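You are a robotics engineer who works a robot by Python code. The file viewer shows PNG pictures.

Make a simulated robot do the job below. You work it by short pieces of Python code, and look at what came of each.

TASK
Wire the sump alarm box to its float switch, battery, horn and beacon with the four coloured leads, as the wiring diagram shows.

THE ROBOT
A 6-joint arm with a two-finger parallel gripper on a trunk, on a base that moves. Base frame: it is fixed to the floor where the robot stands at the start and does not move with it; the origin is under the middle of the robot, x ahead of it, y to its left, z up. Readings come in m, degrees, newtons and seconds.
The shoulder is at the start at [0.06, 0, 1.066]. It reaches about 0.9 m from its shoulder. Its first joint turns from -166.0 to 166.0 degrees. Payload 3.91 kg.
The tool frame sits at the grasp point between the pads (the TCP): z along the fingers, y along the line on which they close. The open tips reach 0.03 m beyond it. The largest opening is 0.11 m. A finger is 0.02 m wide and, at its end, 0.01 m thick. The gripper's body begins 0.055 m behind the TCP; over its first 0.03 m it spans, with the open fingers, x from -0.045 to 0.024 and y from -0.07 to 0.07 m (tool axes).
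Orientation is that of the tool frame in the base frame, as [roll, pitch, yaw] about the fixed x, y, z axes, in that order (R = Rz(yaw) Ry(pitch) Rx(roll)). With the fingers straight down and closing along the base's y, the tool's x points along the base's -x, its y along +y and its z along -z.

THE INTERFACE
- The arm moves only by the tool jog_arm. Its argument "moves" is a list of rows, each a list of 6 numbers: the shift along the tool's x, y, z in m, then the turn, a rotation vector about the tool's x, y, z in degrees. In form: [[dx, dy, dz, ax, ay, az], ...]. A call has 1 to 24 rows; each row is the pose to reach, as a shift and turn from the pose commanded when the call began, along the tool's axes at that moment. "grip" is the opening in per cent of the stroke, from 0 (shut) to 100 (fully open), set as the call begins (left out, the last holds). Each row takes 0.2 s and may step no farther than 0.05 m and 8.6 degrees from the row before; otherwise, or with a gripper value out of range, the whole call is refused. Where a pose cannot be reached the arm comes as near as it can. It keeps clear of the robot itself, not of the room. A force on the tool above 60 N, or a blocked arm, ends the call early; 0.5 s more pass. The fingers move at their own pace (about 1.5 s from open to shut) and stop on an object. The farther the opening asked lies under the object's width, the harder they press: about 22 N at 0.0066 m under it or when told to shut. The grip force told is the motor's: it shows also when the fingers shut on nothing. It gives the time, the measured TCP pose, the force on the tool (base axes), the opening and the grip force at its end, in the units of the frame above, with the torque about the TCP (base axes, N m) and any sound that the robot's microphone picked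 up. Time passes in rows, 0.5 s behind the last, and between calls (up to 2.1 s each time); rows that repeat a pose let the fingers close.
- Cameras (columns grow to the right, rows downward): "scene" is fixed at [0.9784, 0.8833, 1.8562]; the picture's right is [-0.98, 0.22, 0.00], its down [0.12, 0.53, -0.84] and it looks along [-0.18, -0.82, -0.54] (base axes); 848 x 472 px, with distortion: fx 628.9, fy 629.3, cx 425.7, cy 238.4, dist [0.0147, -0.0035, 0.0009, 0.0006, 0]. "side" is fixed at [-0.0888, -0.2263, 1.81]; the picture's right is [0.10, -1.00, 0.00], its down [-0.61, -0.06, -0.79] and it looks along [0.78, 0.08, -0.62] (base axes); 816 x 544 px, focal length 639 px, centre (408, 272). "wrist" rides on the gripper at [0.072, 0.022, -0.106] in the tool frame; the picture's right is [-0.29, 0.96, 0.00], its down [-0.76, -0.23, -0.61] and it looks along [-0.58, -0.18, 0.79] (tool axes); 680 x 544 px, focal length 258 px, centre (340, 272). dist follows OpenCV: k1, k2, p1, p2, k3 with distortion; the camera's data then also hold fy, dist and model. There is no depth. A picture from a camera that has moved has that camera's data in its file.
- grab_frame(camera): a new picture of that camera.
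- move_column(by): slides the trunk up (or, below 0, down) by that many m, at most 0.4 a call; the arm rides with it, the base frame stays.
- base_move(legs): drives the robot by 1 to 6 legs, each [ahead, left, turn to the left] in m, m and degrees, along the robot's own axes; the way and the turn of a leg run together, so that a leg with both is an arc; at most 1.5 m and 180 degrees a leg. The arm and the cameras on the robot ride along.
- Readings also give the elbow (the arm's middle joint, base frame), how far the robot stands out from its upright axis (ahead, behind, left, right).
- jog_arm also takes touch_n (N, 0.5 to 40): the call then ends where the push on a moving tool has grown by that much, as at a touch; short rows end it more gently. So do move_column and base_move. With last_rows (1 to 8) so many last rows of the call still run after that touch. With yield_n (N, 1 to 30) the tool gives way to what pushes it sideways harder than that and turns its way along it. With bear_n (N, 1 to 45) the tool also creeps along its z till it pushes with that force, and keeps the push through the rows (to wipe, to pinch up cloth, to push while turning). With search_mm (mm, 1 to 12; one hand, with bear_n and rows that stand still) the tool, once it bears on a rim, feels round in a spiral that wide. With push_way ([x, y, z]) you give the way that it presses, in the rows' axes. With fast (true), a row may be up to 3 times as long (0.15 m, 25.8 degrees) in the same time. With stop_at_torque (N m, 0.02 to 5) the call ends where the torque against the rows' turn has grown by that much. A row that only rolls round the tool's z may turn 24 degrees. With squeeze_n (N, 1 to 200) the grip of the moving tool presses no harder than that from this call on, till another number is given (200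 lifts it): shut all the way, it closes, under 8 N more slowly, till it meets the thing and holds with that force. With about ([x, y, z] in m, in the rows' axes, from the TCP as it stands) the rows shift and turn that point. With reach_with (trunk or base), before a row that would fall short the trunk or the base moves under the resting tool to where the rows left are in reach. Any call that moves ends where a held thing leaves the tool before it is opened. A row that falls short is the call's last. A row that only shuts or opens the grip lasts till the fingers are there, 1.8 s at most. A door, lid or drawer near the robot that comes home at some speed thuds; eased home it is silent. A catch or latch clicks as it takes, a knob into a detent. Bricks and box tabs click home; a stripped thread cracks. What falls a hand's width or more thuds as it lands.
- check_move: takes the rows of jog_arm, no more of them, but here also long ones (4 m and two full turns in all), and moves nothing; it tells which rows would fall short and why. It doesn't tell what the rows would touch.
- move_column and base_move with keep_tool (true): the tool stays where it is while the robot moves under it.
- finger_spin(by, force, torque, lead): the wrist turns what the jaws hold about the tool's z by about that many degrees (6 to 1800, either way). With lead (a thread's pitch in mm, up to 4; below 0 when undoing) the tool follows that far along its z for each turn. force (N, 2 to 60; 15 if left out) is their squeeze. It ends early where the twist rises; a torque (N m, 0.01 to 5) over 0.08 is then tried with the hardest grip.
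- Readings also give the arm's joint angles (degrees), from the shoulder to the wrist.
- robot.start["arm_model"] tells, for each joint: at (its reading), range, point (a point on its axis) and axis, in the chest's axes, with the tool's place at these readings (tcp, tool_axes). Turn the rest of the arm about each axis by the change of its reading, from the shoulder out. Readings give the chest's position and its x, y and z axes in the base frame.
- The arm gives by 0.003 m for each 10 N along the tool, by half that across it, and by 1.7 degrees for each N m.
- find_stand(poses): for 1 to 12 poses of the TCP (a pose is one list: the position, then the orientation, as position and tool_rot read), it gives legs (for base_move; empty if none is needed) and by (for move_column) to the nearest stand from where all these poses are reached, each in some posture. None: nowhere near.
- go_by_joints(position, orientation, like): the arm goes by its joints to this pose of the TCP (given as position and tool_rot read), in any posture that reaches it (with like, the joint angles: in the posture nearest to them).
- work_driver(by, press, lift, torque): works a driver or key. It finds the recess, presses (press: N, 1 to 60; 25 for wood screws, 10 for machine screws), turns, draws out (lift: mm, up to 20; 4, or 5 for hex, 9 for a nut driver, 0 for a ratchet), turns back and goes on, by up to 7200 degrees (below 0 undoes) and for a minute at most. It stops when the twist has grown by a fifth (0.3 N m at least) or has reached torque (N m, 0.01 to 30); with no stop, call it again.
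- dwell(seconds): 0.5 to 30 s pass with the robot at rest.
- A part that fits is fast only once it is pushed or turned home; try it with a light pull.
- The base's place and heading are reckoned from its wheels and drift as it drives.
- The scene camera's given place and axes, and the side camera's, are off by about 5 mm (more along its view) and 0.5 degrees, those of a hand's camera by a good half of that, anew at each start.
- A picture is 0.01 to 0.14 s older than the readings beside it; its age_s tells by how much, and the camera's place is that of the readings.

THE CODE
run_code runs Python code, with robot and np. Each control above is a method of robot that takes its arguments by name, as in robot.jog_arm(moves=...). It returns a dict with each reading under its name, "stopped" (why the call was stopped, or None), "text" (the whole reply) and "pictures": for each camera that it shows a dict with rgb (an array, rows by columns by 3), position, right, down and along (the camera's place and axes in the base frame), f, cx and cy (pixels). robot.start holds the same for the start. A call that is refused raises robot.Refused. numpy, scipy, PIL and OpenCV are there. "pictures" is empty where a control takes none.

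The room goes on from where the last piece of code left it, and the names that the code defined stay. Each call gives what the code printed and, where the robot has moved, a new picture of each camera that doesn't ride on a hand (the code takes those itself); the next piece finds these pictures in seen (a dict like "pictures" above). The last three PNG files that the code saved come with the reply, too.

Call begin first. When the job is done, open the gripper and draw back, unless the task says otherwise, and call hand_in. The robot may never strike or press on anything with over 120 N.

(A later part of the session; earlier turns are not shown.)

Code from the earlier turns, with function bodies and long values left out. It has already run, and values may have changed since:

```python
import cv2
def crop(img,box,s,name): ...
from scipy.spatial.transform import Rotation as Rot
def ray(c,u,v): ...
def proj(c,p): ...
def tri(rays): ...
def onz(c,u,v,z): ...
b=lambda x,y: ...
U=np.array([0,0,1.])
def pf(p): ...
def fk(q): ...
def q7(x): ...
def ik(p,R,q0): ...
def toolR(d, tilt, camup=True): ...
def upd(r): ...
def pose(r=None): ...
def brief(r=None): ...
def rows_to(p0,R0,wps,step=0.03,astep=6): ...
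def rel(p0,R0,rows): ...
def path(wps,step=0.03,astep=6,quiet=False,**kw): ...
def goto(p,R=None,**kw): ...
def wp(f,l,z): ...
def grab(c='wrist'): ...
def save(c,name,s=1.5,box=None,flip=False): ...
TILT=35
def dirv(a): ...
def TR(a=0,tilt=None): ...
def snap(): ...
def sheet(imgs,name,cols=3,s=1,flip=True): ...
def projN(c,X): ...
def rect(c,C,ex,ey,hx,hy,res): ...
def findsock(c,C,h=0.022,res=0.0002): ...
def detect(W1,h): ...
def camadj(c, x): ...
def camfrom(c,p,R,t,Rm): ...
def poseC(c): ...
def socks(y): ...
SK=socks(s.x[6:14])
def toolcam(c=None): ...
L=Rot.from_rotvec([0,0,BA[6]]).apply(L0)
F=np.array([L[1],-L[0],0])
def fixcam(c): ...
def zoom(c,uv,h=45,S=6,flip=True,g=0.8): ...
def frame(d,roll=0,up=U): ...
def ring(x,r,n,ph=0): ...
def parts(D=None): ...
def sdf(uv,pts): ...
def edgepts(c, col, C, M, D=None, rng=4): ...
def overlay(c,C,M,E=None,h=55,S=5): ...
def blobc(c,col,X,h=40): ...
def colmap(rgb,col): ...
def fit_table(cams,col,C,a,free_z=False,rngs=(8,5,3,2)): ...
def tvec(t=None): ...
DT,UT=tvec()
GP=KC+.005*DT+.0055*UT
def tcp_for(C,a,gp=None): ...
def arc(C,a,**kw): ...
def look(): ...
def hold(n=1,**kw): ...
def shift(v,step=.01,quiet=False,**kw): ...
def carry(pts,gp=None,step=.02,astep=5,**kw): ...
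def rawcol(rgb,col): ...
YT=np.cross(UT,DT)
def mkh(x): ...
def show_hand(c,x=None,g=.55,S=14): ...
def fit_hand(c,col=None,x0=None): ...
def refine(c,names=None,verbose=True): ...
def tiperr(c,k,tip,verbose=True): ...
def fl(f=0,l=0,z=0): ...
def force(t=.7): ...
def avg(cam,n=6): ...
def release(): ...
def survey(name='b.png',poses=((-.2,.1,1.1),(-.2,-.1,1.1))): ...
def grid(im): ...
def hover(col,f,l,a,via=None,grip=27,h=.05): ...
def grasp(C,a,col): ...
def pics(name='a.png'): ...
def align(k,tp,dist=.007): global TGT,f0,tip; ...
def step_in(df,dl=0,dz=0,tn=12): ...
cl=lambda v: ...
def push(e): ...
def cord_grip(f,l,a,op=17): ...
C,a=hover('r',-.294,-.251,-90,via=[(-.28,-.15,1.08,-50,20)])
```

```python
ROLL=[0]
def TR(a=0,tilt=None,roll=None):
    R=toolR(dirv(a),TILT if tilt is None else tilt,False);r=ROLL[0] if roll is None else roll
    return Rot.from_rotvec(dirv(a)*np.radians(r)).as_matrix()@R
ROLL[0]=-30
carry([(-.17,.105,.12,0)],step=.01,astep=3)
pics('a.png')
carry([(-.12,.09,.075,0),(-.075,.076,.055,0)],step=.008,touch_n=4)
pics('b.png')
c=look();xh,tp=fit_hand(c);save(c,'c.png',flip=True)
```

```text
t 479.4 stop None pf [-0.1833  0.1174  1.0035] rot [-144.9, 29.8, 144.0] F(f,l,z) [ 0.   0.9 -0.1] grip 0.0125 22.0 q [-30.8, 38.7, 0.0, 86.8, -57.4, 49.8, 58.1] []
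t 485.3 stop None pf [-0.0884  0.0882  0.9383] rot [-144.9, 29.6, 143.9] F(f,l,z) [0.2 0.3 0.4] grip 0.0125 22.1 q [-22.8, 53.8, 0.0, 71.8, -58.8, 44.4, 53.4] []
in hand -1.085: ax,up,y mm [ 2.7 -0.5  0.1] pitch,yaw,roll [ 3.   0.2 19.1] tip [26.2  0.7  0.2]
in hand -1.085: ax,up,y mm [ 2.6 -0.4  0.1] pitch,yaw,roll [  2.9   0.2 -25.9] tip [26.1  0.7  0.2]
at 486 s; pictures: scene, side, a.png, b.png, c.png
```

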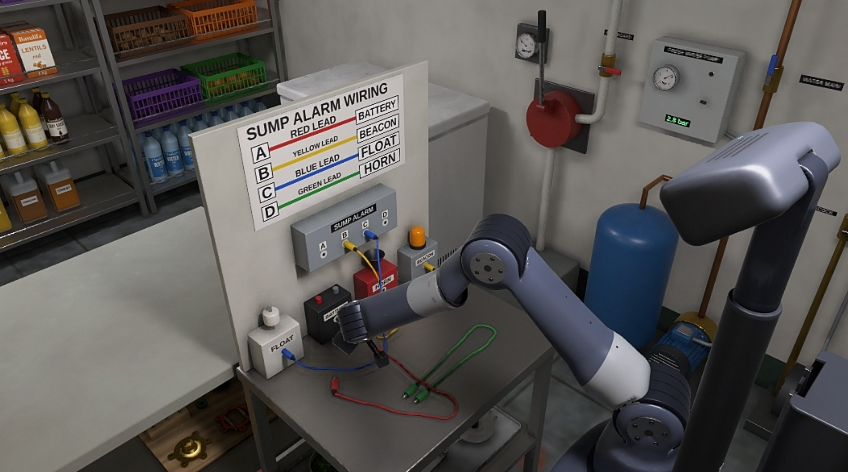

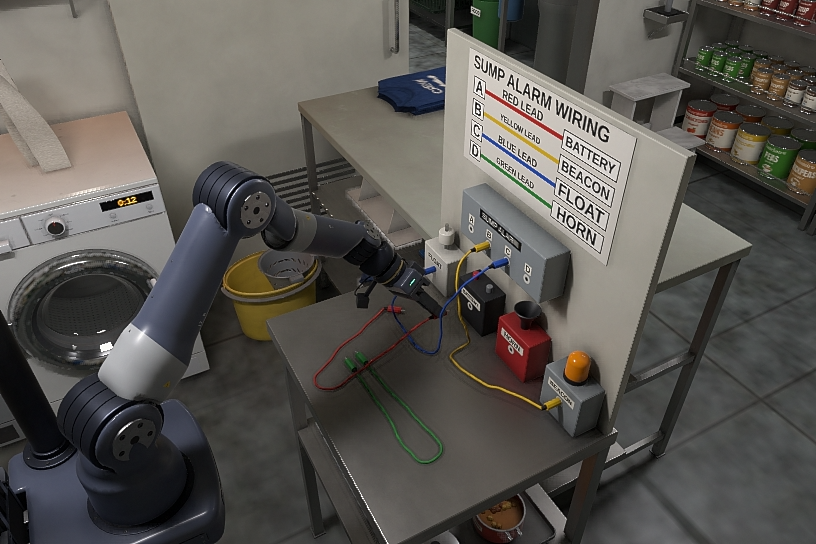

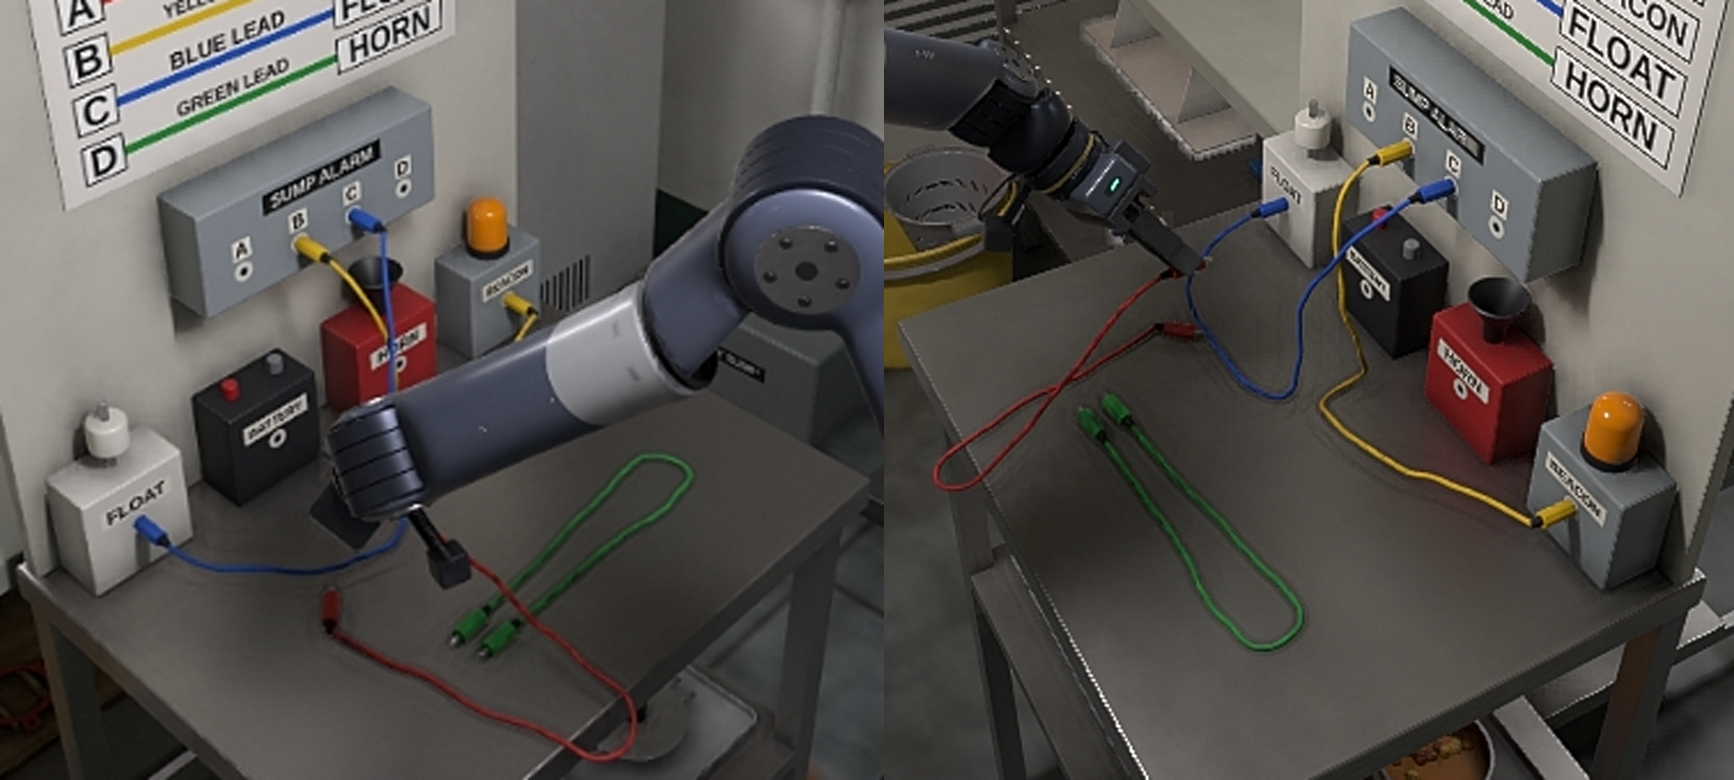

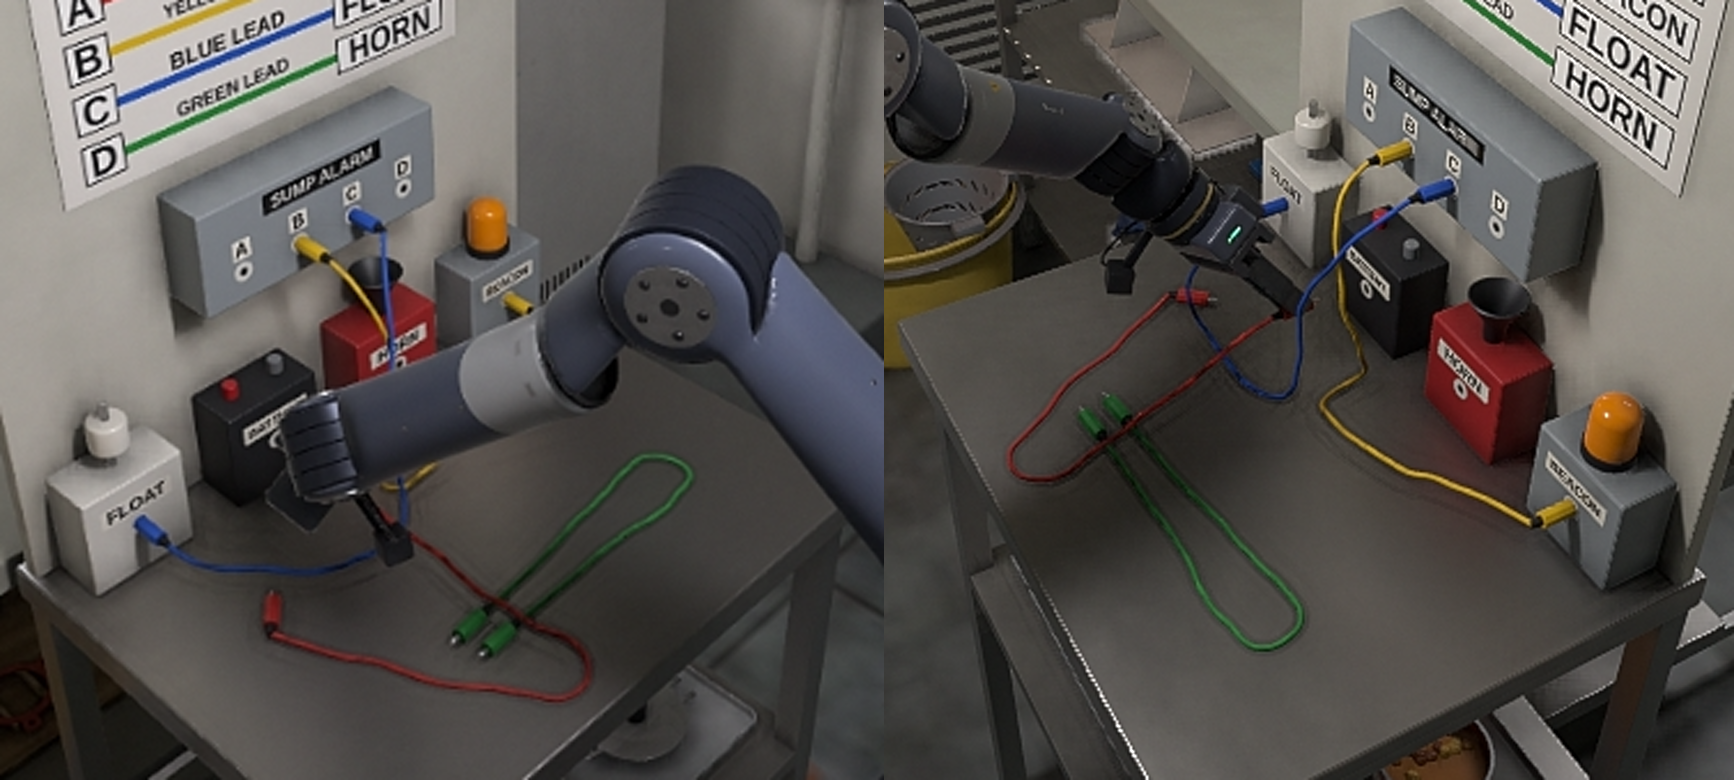

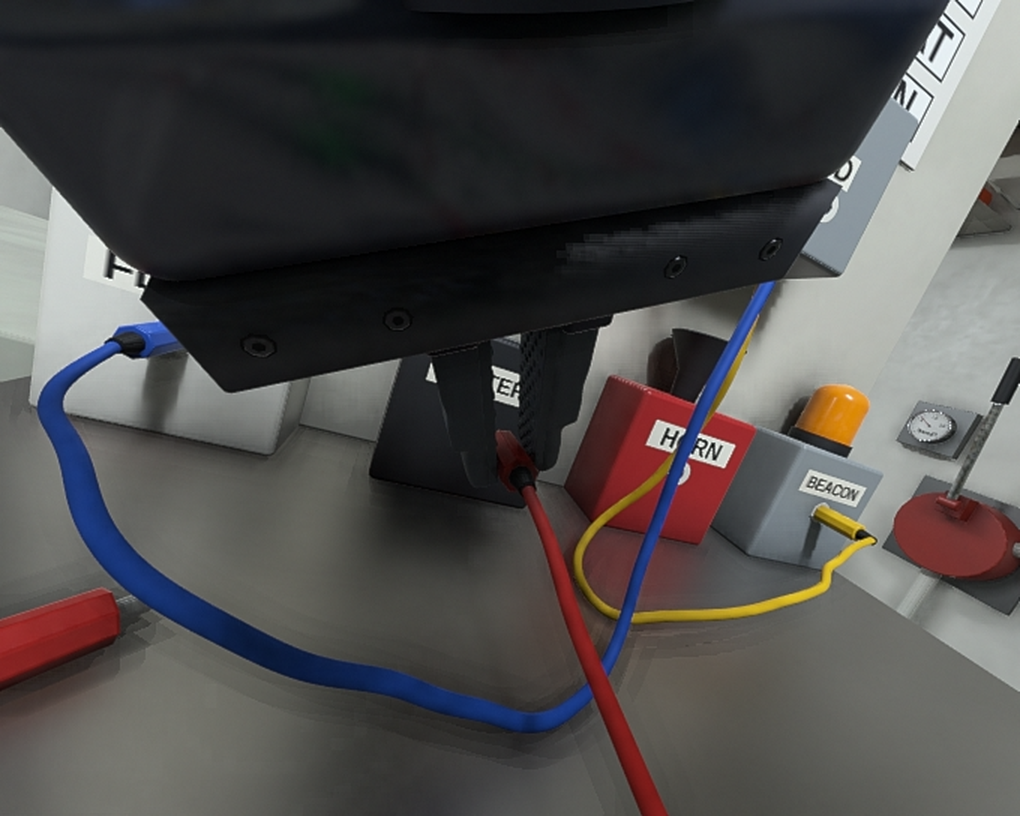

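```python
tip_r=GP+.026*DT+.0004*UT+.0004*YT
bias=[]
for f_,l_,z_ in [(-.04,.0,-.018),(-.03,-.0,-.016),(-.03,.006,-.02)]:
    p,R=tcp_for(SK['batt']+fl(f_,l_,z_),0,tip_r);goto(p,R,step=.006,touch_n=4,quiet=True)
    c=look();pp,RR=refine(c);d=(pp+RR@tip_r)-(c['pe']+c['Re']@tip_r);bias.append(d);print(np.round(np.array([d@F,d@L,d[2]])*1e3,1))
save(c,'c.png',flip=True)
e=align('batt',tip_r)
c=look();save(c,'b.png',flip=True);sheet([show_hand(c,S=10,g=.4)],'a.png',cols=1)
```

```text
refine [] d(f,l,z) mm [0. 0. 0.] cost 0.0
[0. 0. 0.]
refine [] d(f,l,z) mm [0. 0. 0.] cost 0.0
[0. 0. 0.]
refine [] d(f,l,z) mm [0. 0. 0.] cost 0.0
[0. 0. 0.]
refine [] d(f,l,z) mm [0. 0. 0.] cost 0.0
tip - socket (f,l,z) mm [-14.6  -0.3   0.4] axis yaw 0.1 pitch -0.1
refine [] d(f,l,z) mm [0. 0. 0.] cost 0.0
tip - socket (f,l,z) mm [-7.1 -0.3  0.1] axis yaw 0.2 pitch -0.2
at 496 s; pictures: scene, side, c.png, b.png, a.png
```

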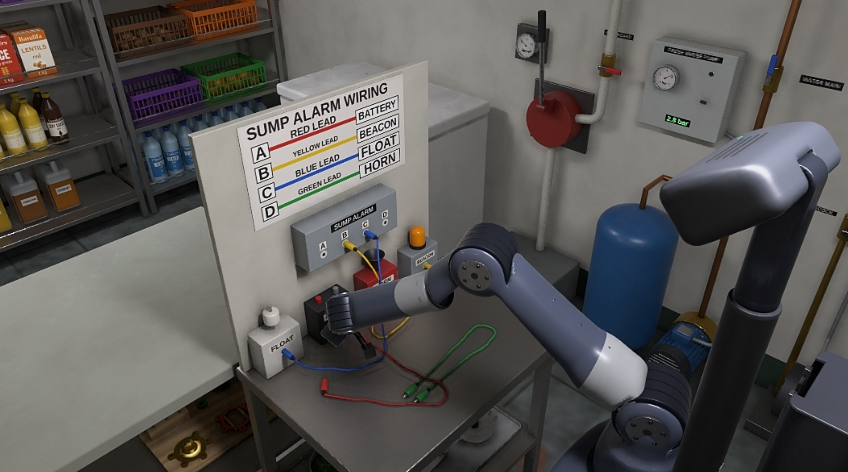

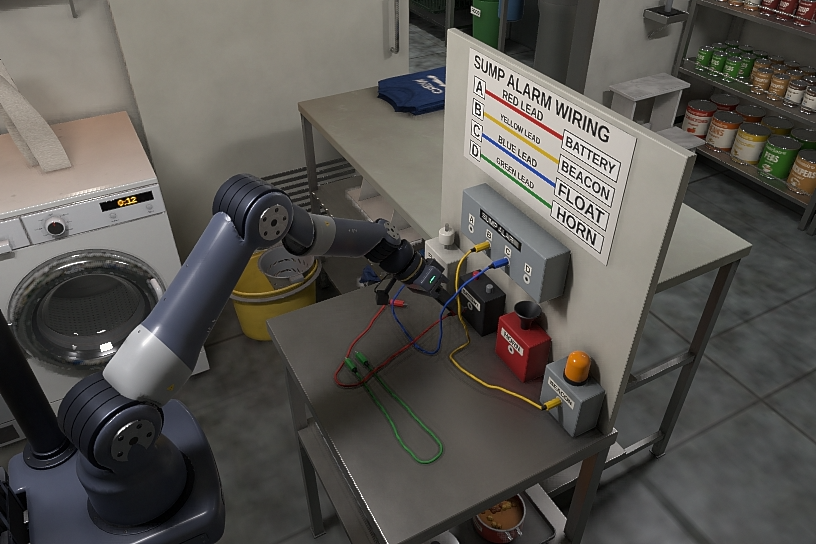

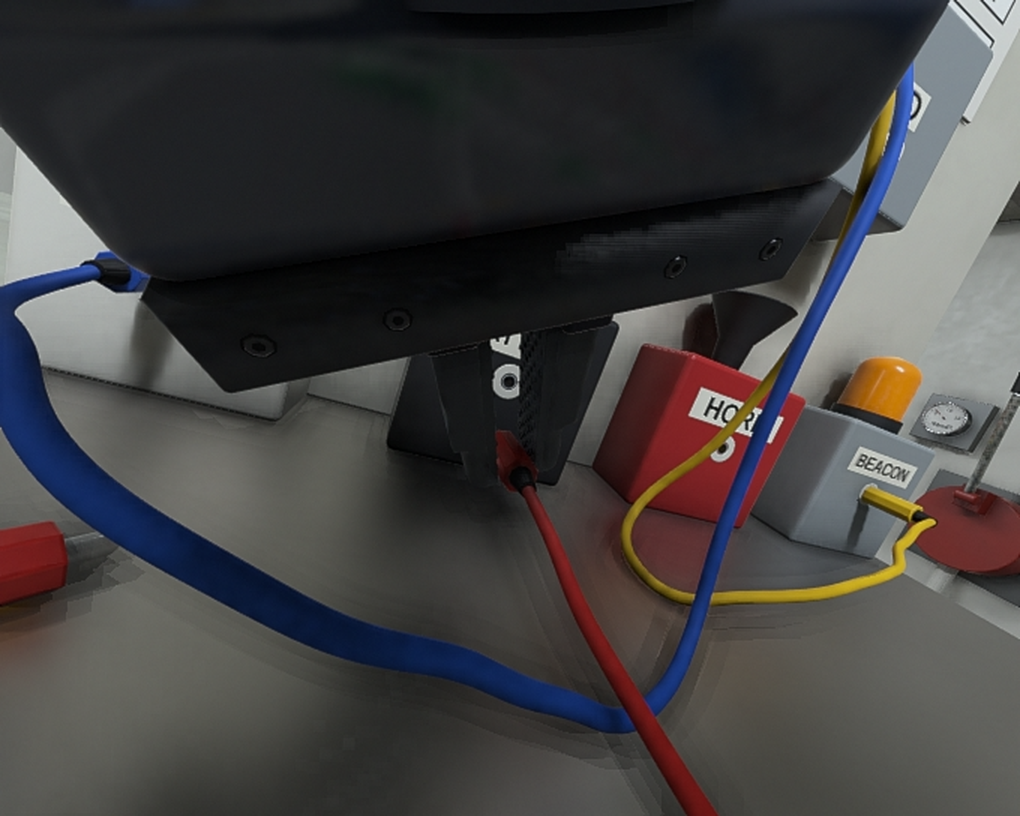

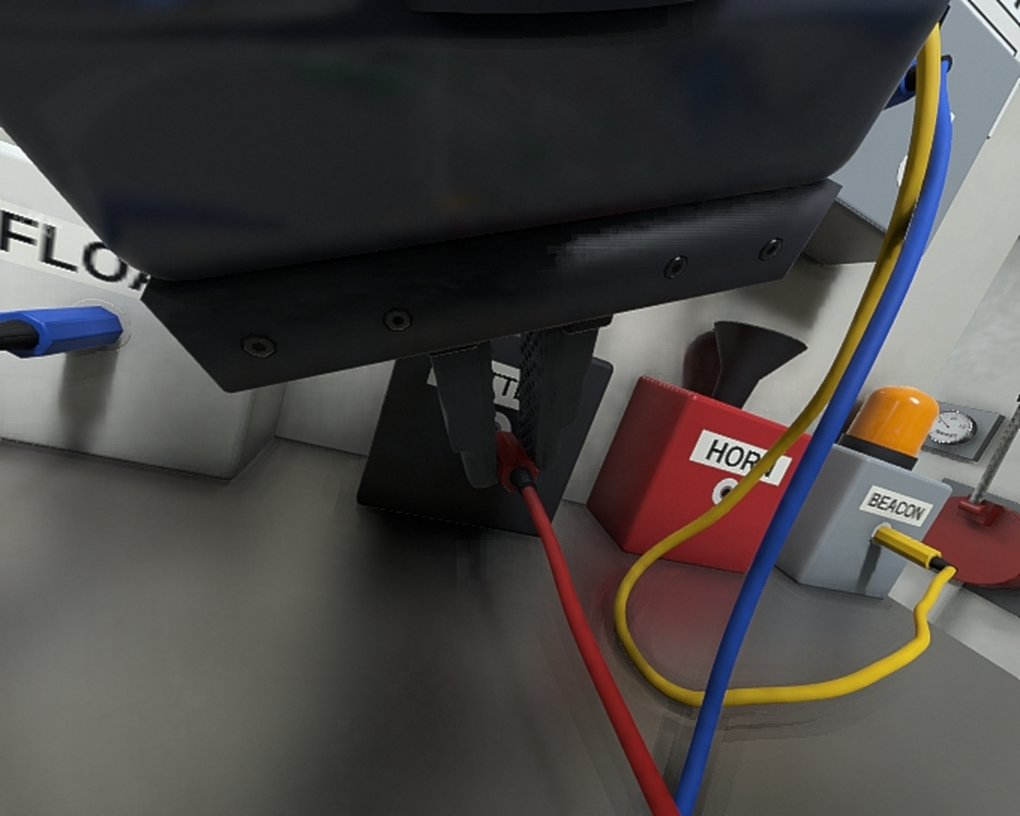

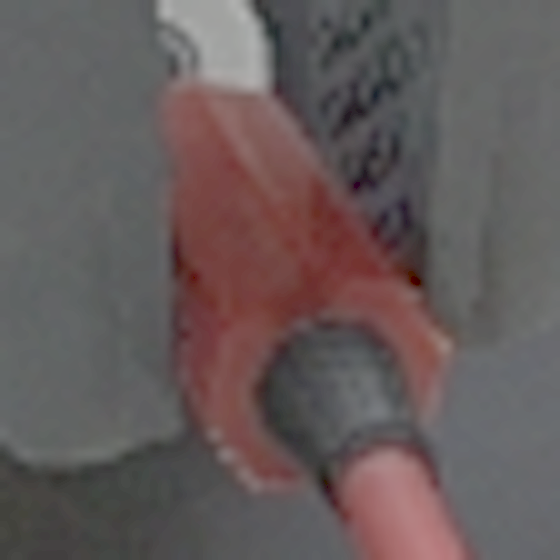

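```python
def ringview(c,k,S=22,h=18,g=.7):
    uv0=projN(c,SK[k]);im=zoom(c,uv0,h,S,g=g);o=np.array([int(uv0[0])-h,int(uv0[1])-h])
    for rr in (.0042,.009):
        t=np.linspace(0,6.283,48);uv=projN(c,SK[k]+rr*(np.outer(np.cos(t),L)+np.outer(np.sin(t),U)))
        for q in uv: cv2.circle(im,tuple(((q-o+.5)*S).astype(int).tolist()),2,(255,255,0),-1)
    return im
c2=look()
sheet([ringview(c,'batt'),ringview(c2,'horn')],'a.png',cols=2)
xh,tp=fit_hand(c)
```

```text
in hand -1.118: ax,up,y mm [1.1 0.2 0.5] pitch,yaw,roll [ 1.7 -0.  20.7] tip [24.6  0.9  0.5]
in hand -1.118: ax,up,y mm [1.2 0.1 0.4] pitch,yaw,roll [  1.8  -0.  -24.4] tip [24.7  0.8  0.4]
at 497 s; pictures: scene, side, a.png
```

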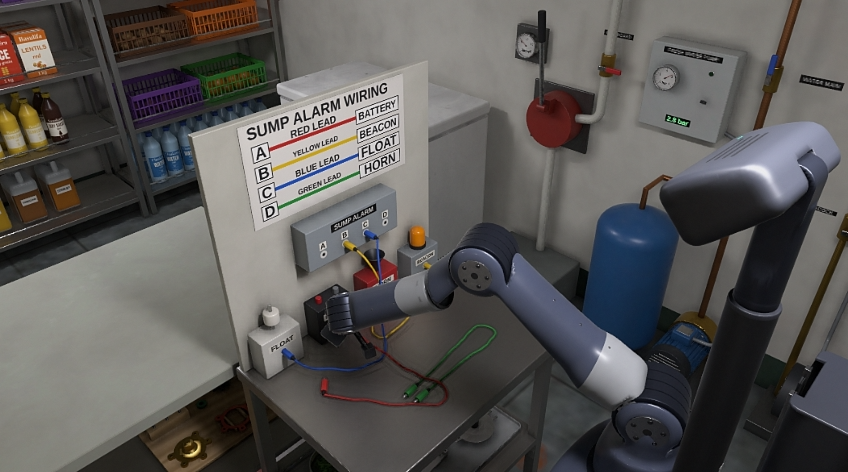

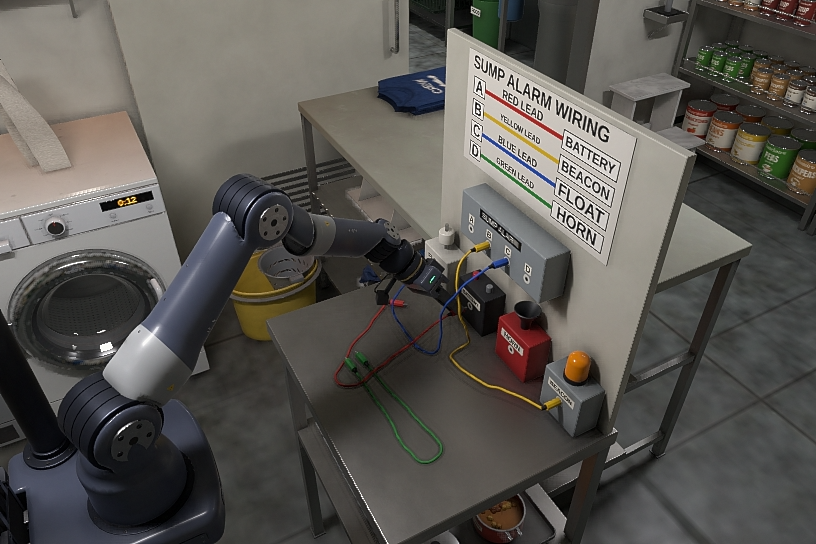

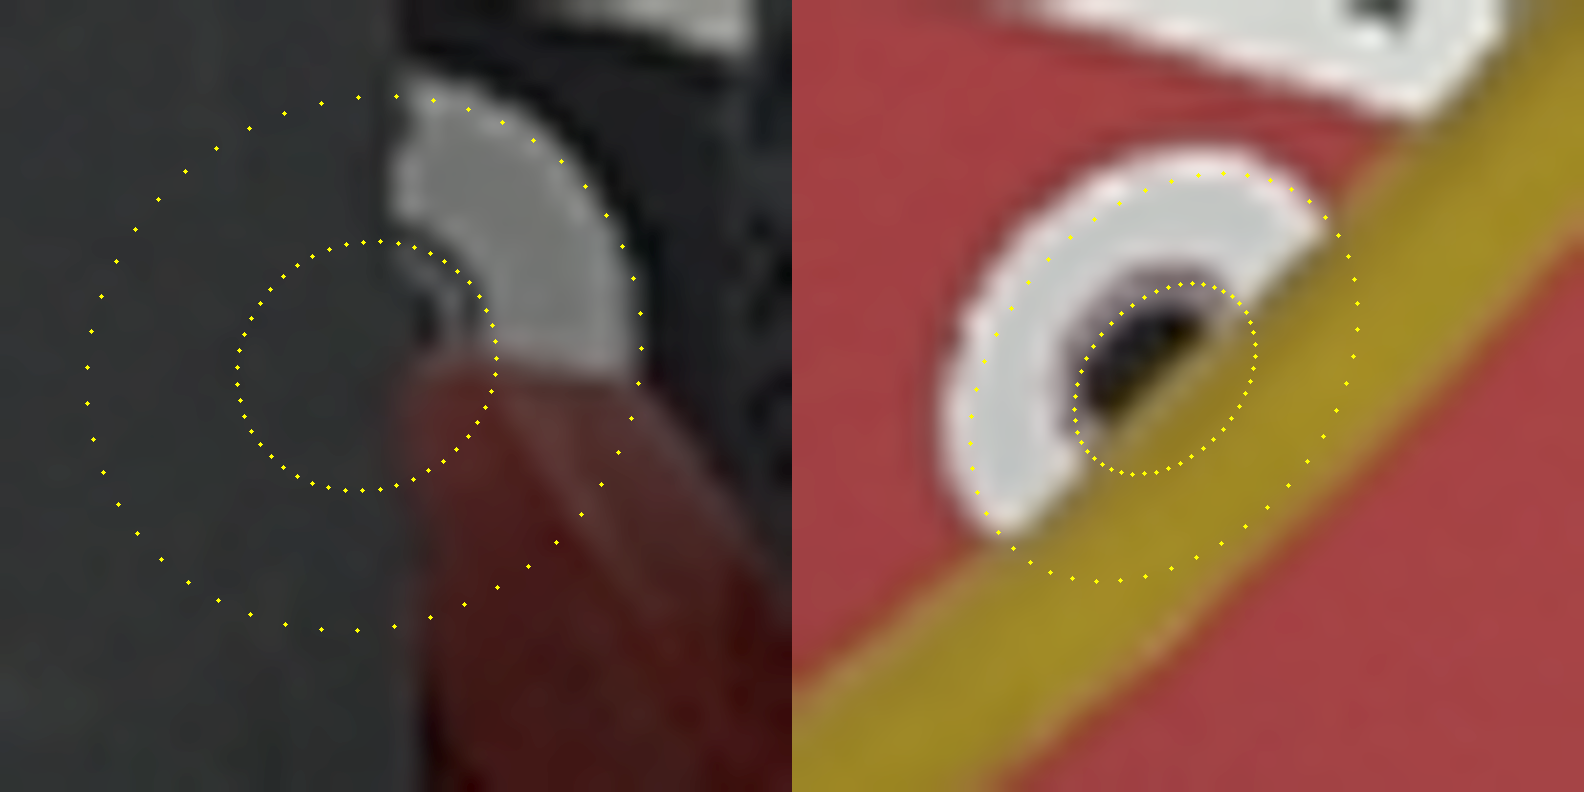

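```python
ok=push(e);print(ok)
```

```text
tip [ 0.5 -1.1 -0.2] F [-0.3 -1.1  0.3] []
tip [ 1.  0. -0.] F [-1.4  1.6  0.3] []
tip [ 1.6 -0.  -0.1] F [-2.4  1.6  0.4] []
tip [ 2.7 -0.   0. ] F [-3.1  1.3 -0.8] []
tip [3.9 0.1 0. ] F [-5.9  0.6  1.3] []
tip [ 4.3 -0.   0. ] F [-7.3  0.4 -0.7] []
tip [4.9 0.1 0.1] F [-8.3 -0.1  0.2] []
tip [ 5.7  0.  -0.1] F [-12.    0.6   0. ] []
tip [ 9.2  0.  -0.1] F [-7.9  1.3 -0.7] ['heard: snap']
tip [ 9.2  0.  -0.1] F [-8.6  1.3 -0.4] []
tip [9.5 0.1 0.1] F [-14.2   2.   -0.1] []
ease
tip [9.5 0.2 0. ] F [-8.   0.4  0. ] []
tip [9.7 0.1 0.2] F [-0.4 -1.1 -3.2] []
tip [9.8 0.2 0.1] F [ 1.8 -0.4 -2.5] []
tip [9.6 0.3 0.4] F [ 4.2  0.5 -2.8] []
tip [9.7 0.3 0.5] F [ 1.6 -1.5 -1.6] []
True
at 523 s; pictures: scene, side, a.png
```

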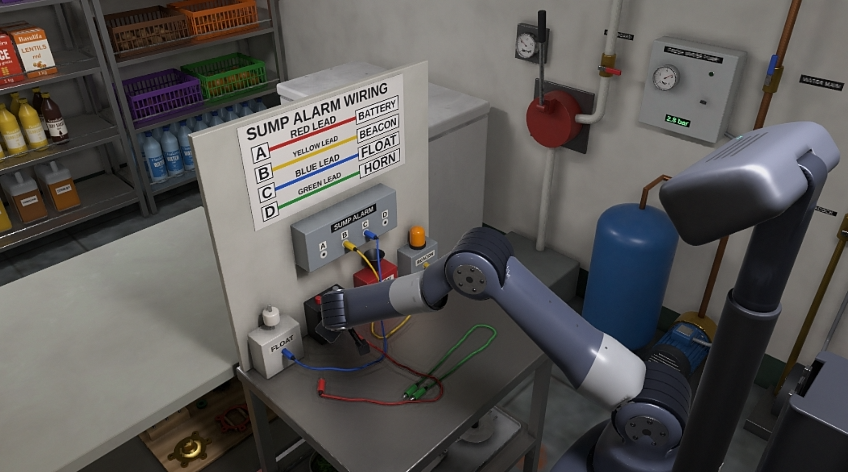

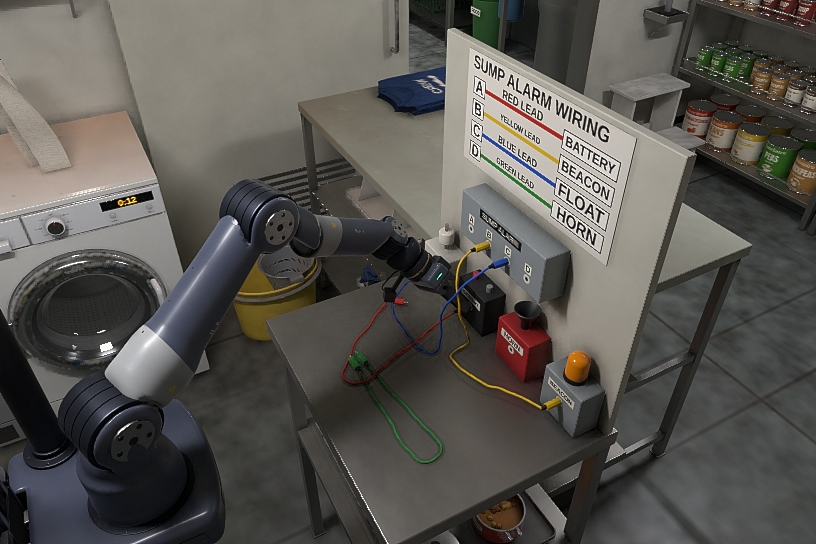

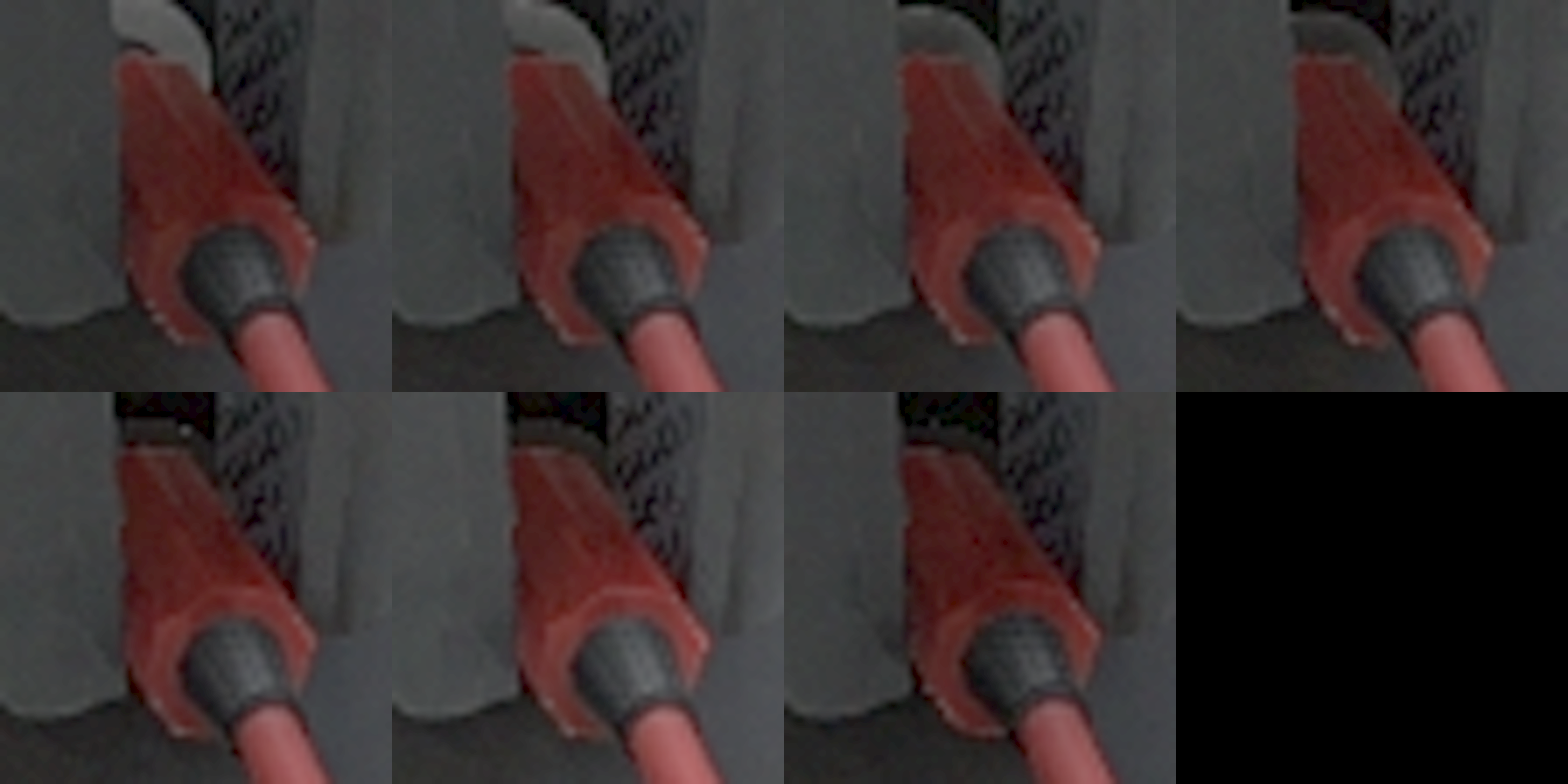

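```python
def release():
    hold(1,grip=28);p,R=pose();u=R@UT
    path([(p-.008*F+.02*u,R),(p-.05*F+.07*u,R)],step=.01,touch_n=6)
release()
c=look();save(c,'a.png',flip=True)
p,R=pose();goto(wp(-.2,.17,1.08),R,quiet=True,step=.02)
ROLL[0]=0
cs=survey(poses=((-.22,.2,1.08),(-.28,.02,1.08)))
```

```text
t 527.4 stop None pf [-0.0786  0.123   0.9936] rot [-144.8, 29.8, 143.9] F(f,l,z) [ 0.3  0.2 -0.5] grip 0.0304 0.1 q [-25.6, 51.5, 0.0, 64.8, -52.0, 51.6, 45.5] []
at 535 s; pictures: scene, side, a.png, b.png
```

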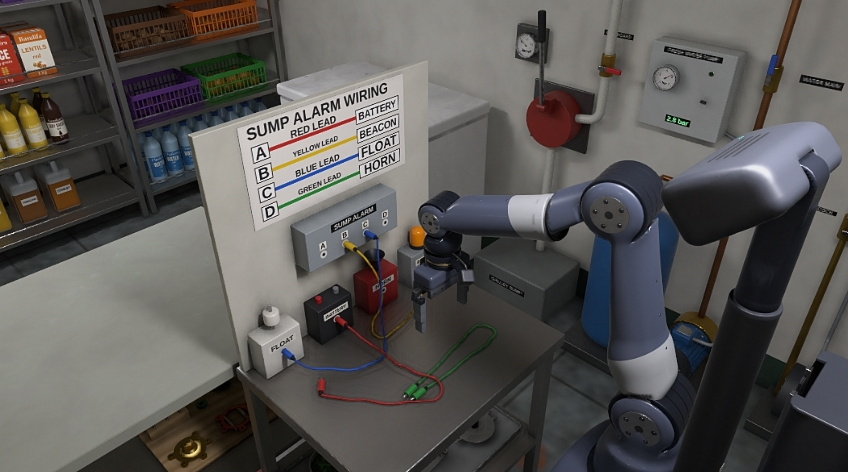

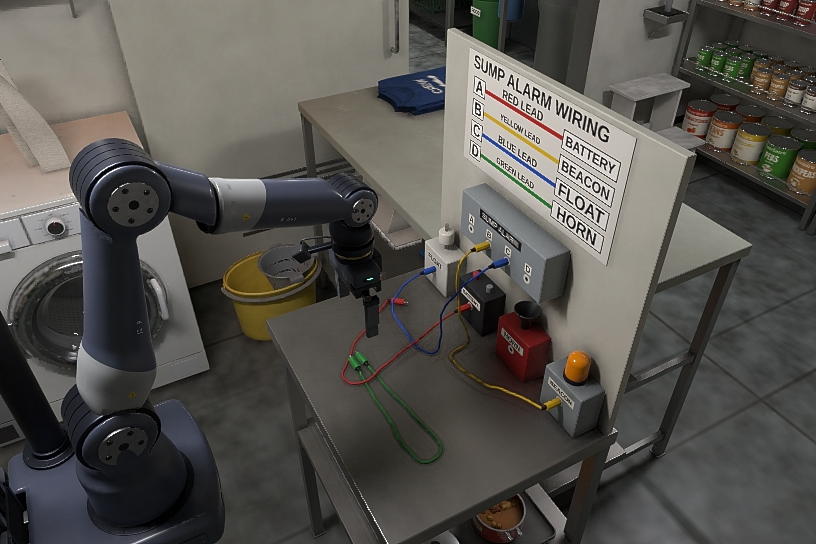

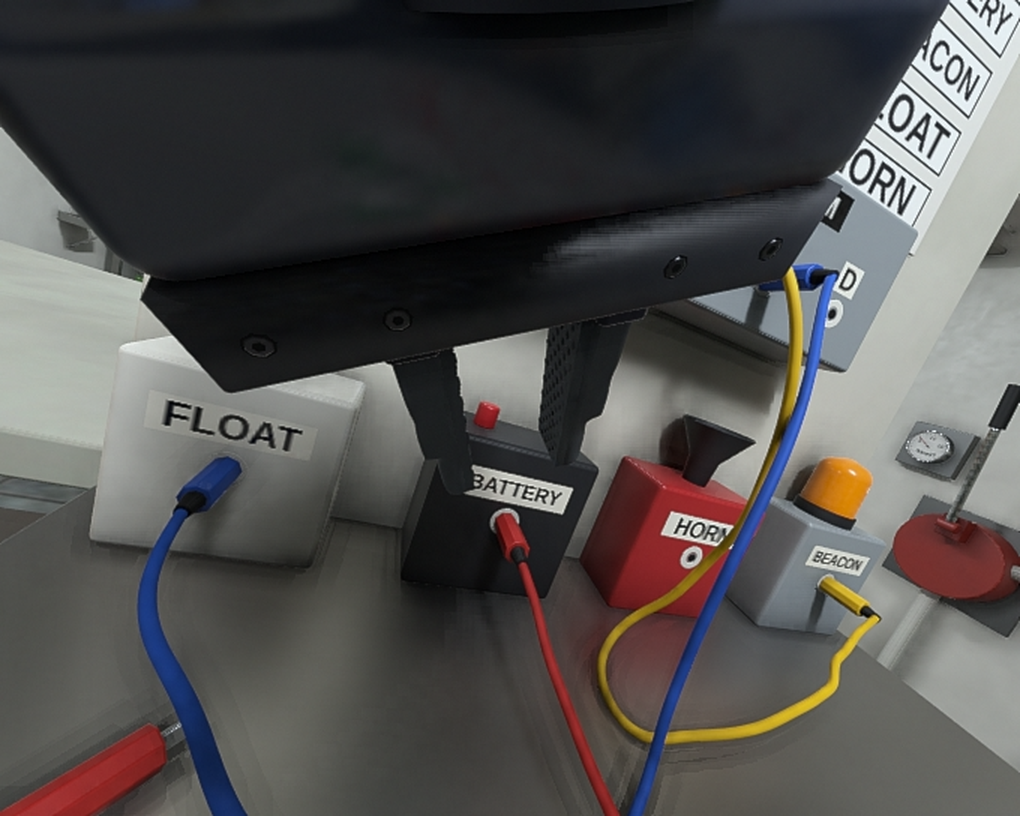

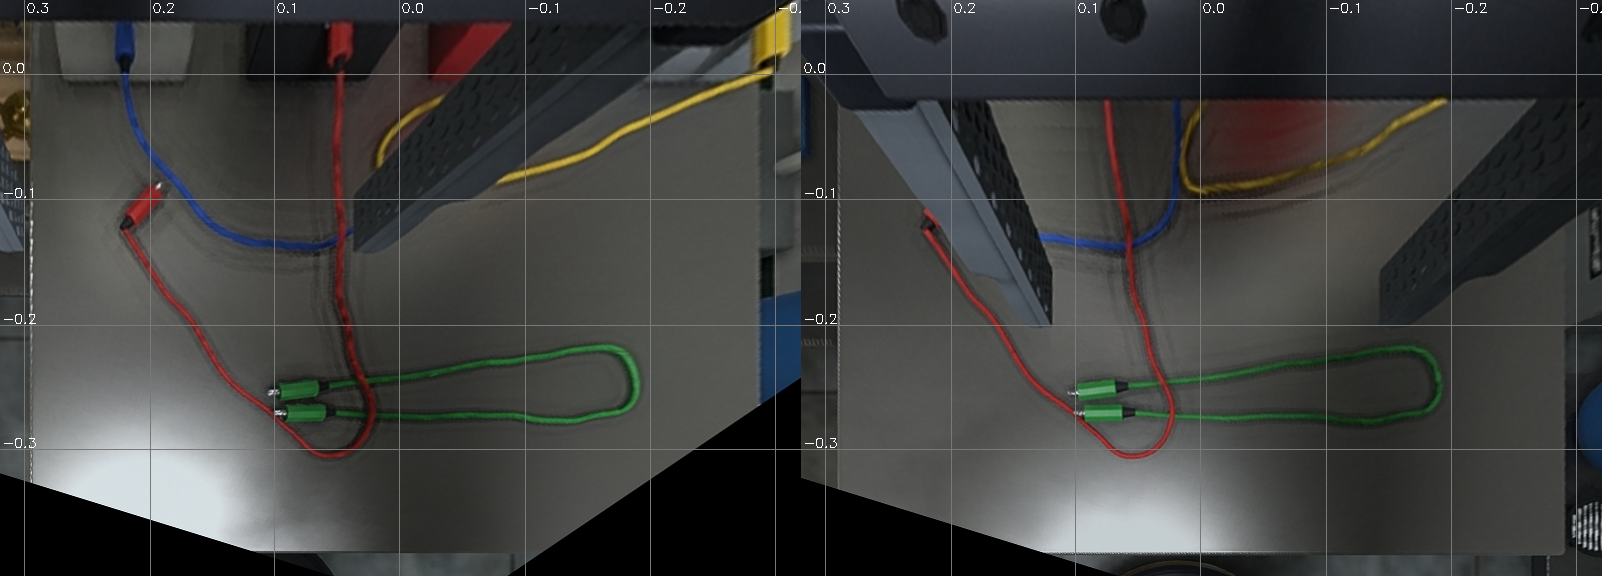

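```python
C,a=hover('r',-.105,.205,-42,via=[(-.26,.15,1.08,-20,20)])
```

```text
t 541.3 stop None pf [-0.1147  0.2145  0.9424] rot [-180.0, 34.8, 82.6] F(f,l,z) [ 0.5 -0.9 -0.5] grip 0.0299 0.0 q [-33.4, 59.4, 0.0, 54.9, -38.7, 62.0, 93.0] []
r plug [-0.1048  0.2076  0.8692] ang -41.8 bias -0.21 rms 0.41 n 99
at 542 s; pictures: scene, side, a.png, b.png
```

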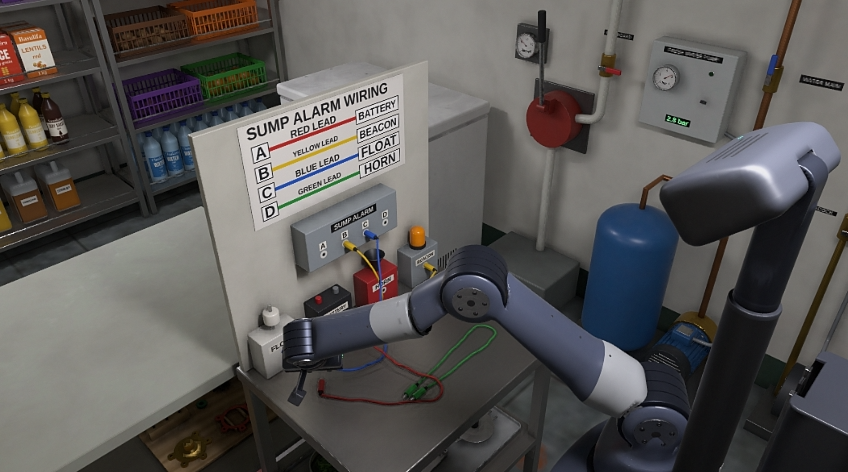

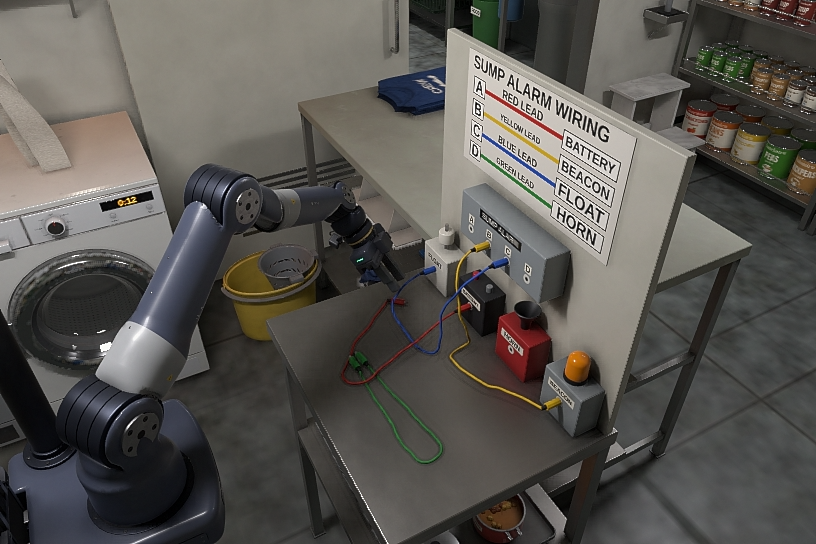

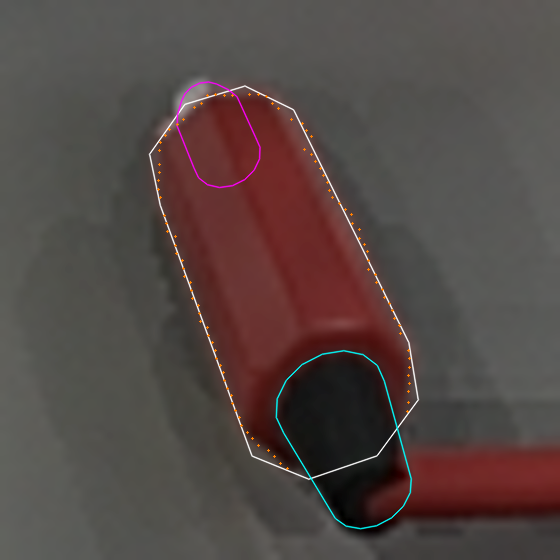

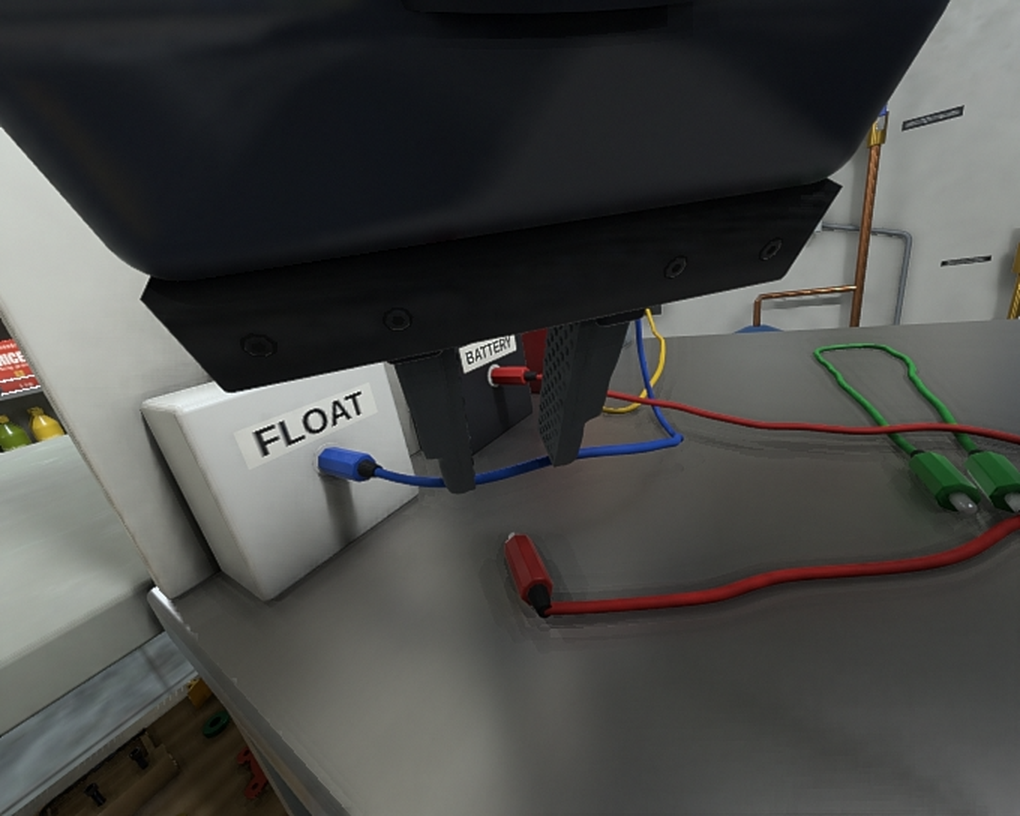

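```python
p,R=tcp_for(C,a);d=dirv(a)
goto(p+.05*U-.025*d,R,step=.01,quiet=True)
goto(p+.02*U-.012*d,R,step=.008,touch_n=3,quiet=True)
goto(p+.004*U,R,step=.003,touch_n=3,quiet=True)
goto(p-.004*U,R,step=.0007,touch_n=2.5)
c0=look();save(c0,'b.png',4,(230,150,450,330),flip=True)
if pose()[0][2]<.8925:
    hold(1,grip=0);hold(3);brief()
    shift(.006*U-.004*d,quiet=True);shift(.025*U-.025*d,touch_n=4)
    c=look();xh,tp=fit_hand(c);sheet([show_hand(c,xh,S=10)],'a.png',cols=1)
```

```text
t 548.6 stop stopped in row 9: the force on the tool changed by as much as was asked; the commanded pose now lies on the row's line, as far along as the tool got pf [-0.1135  0.2153  0.8908] rot [179.8, 35.2, 82.6] F(f,l,z) [-0.4 -0.4  0.7] grip 0.0298 0.4 q [-33.6, 64.4, 0.0, 55.1, -41.1, 57.9, 97.3] []
t 550.5 stop None pf [-0.1132  0.2157  0.8908] rot [179.8, 35.1, 82.6] F(f,l,z) [-0.  -0.4  0.4] grip 0.0128 22.0 q [-33.6, 64.5, 0.0, 55.0, -41.1, 58.0, 97.2] []
t 553.1 stop None pf [-0.135   0.2349  0.922 ] rot [179.8, 35.1, 82.6] F(f,l,z) [0.6 0.5 0.4] grip 0.0128 21.7 q [-36.4, 60.5, 0.0, 57.0, -40.1, 61.0, 97.8] []
in hand -1.221: ax,up,y mm [ 3.2 -0.9 -0.3] pitch,yaw,roll [ 1.8 -0.7 10.9] tip [26.7 -0.2 -0.6]
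in hand -1.221: ax,up,y mm [ 3.1 -0.9 -0.3] pitch,yaw,roll [ 1.8 -0.7 10.9] tip [26.6 -0.2 -0.6]
at 554 s; pictures: scene, side, b.png, a.png
```

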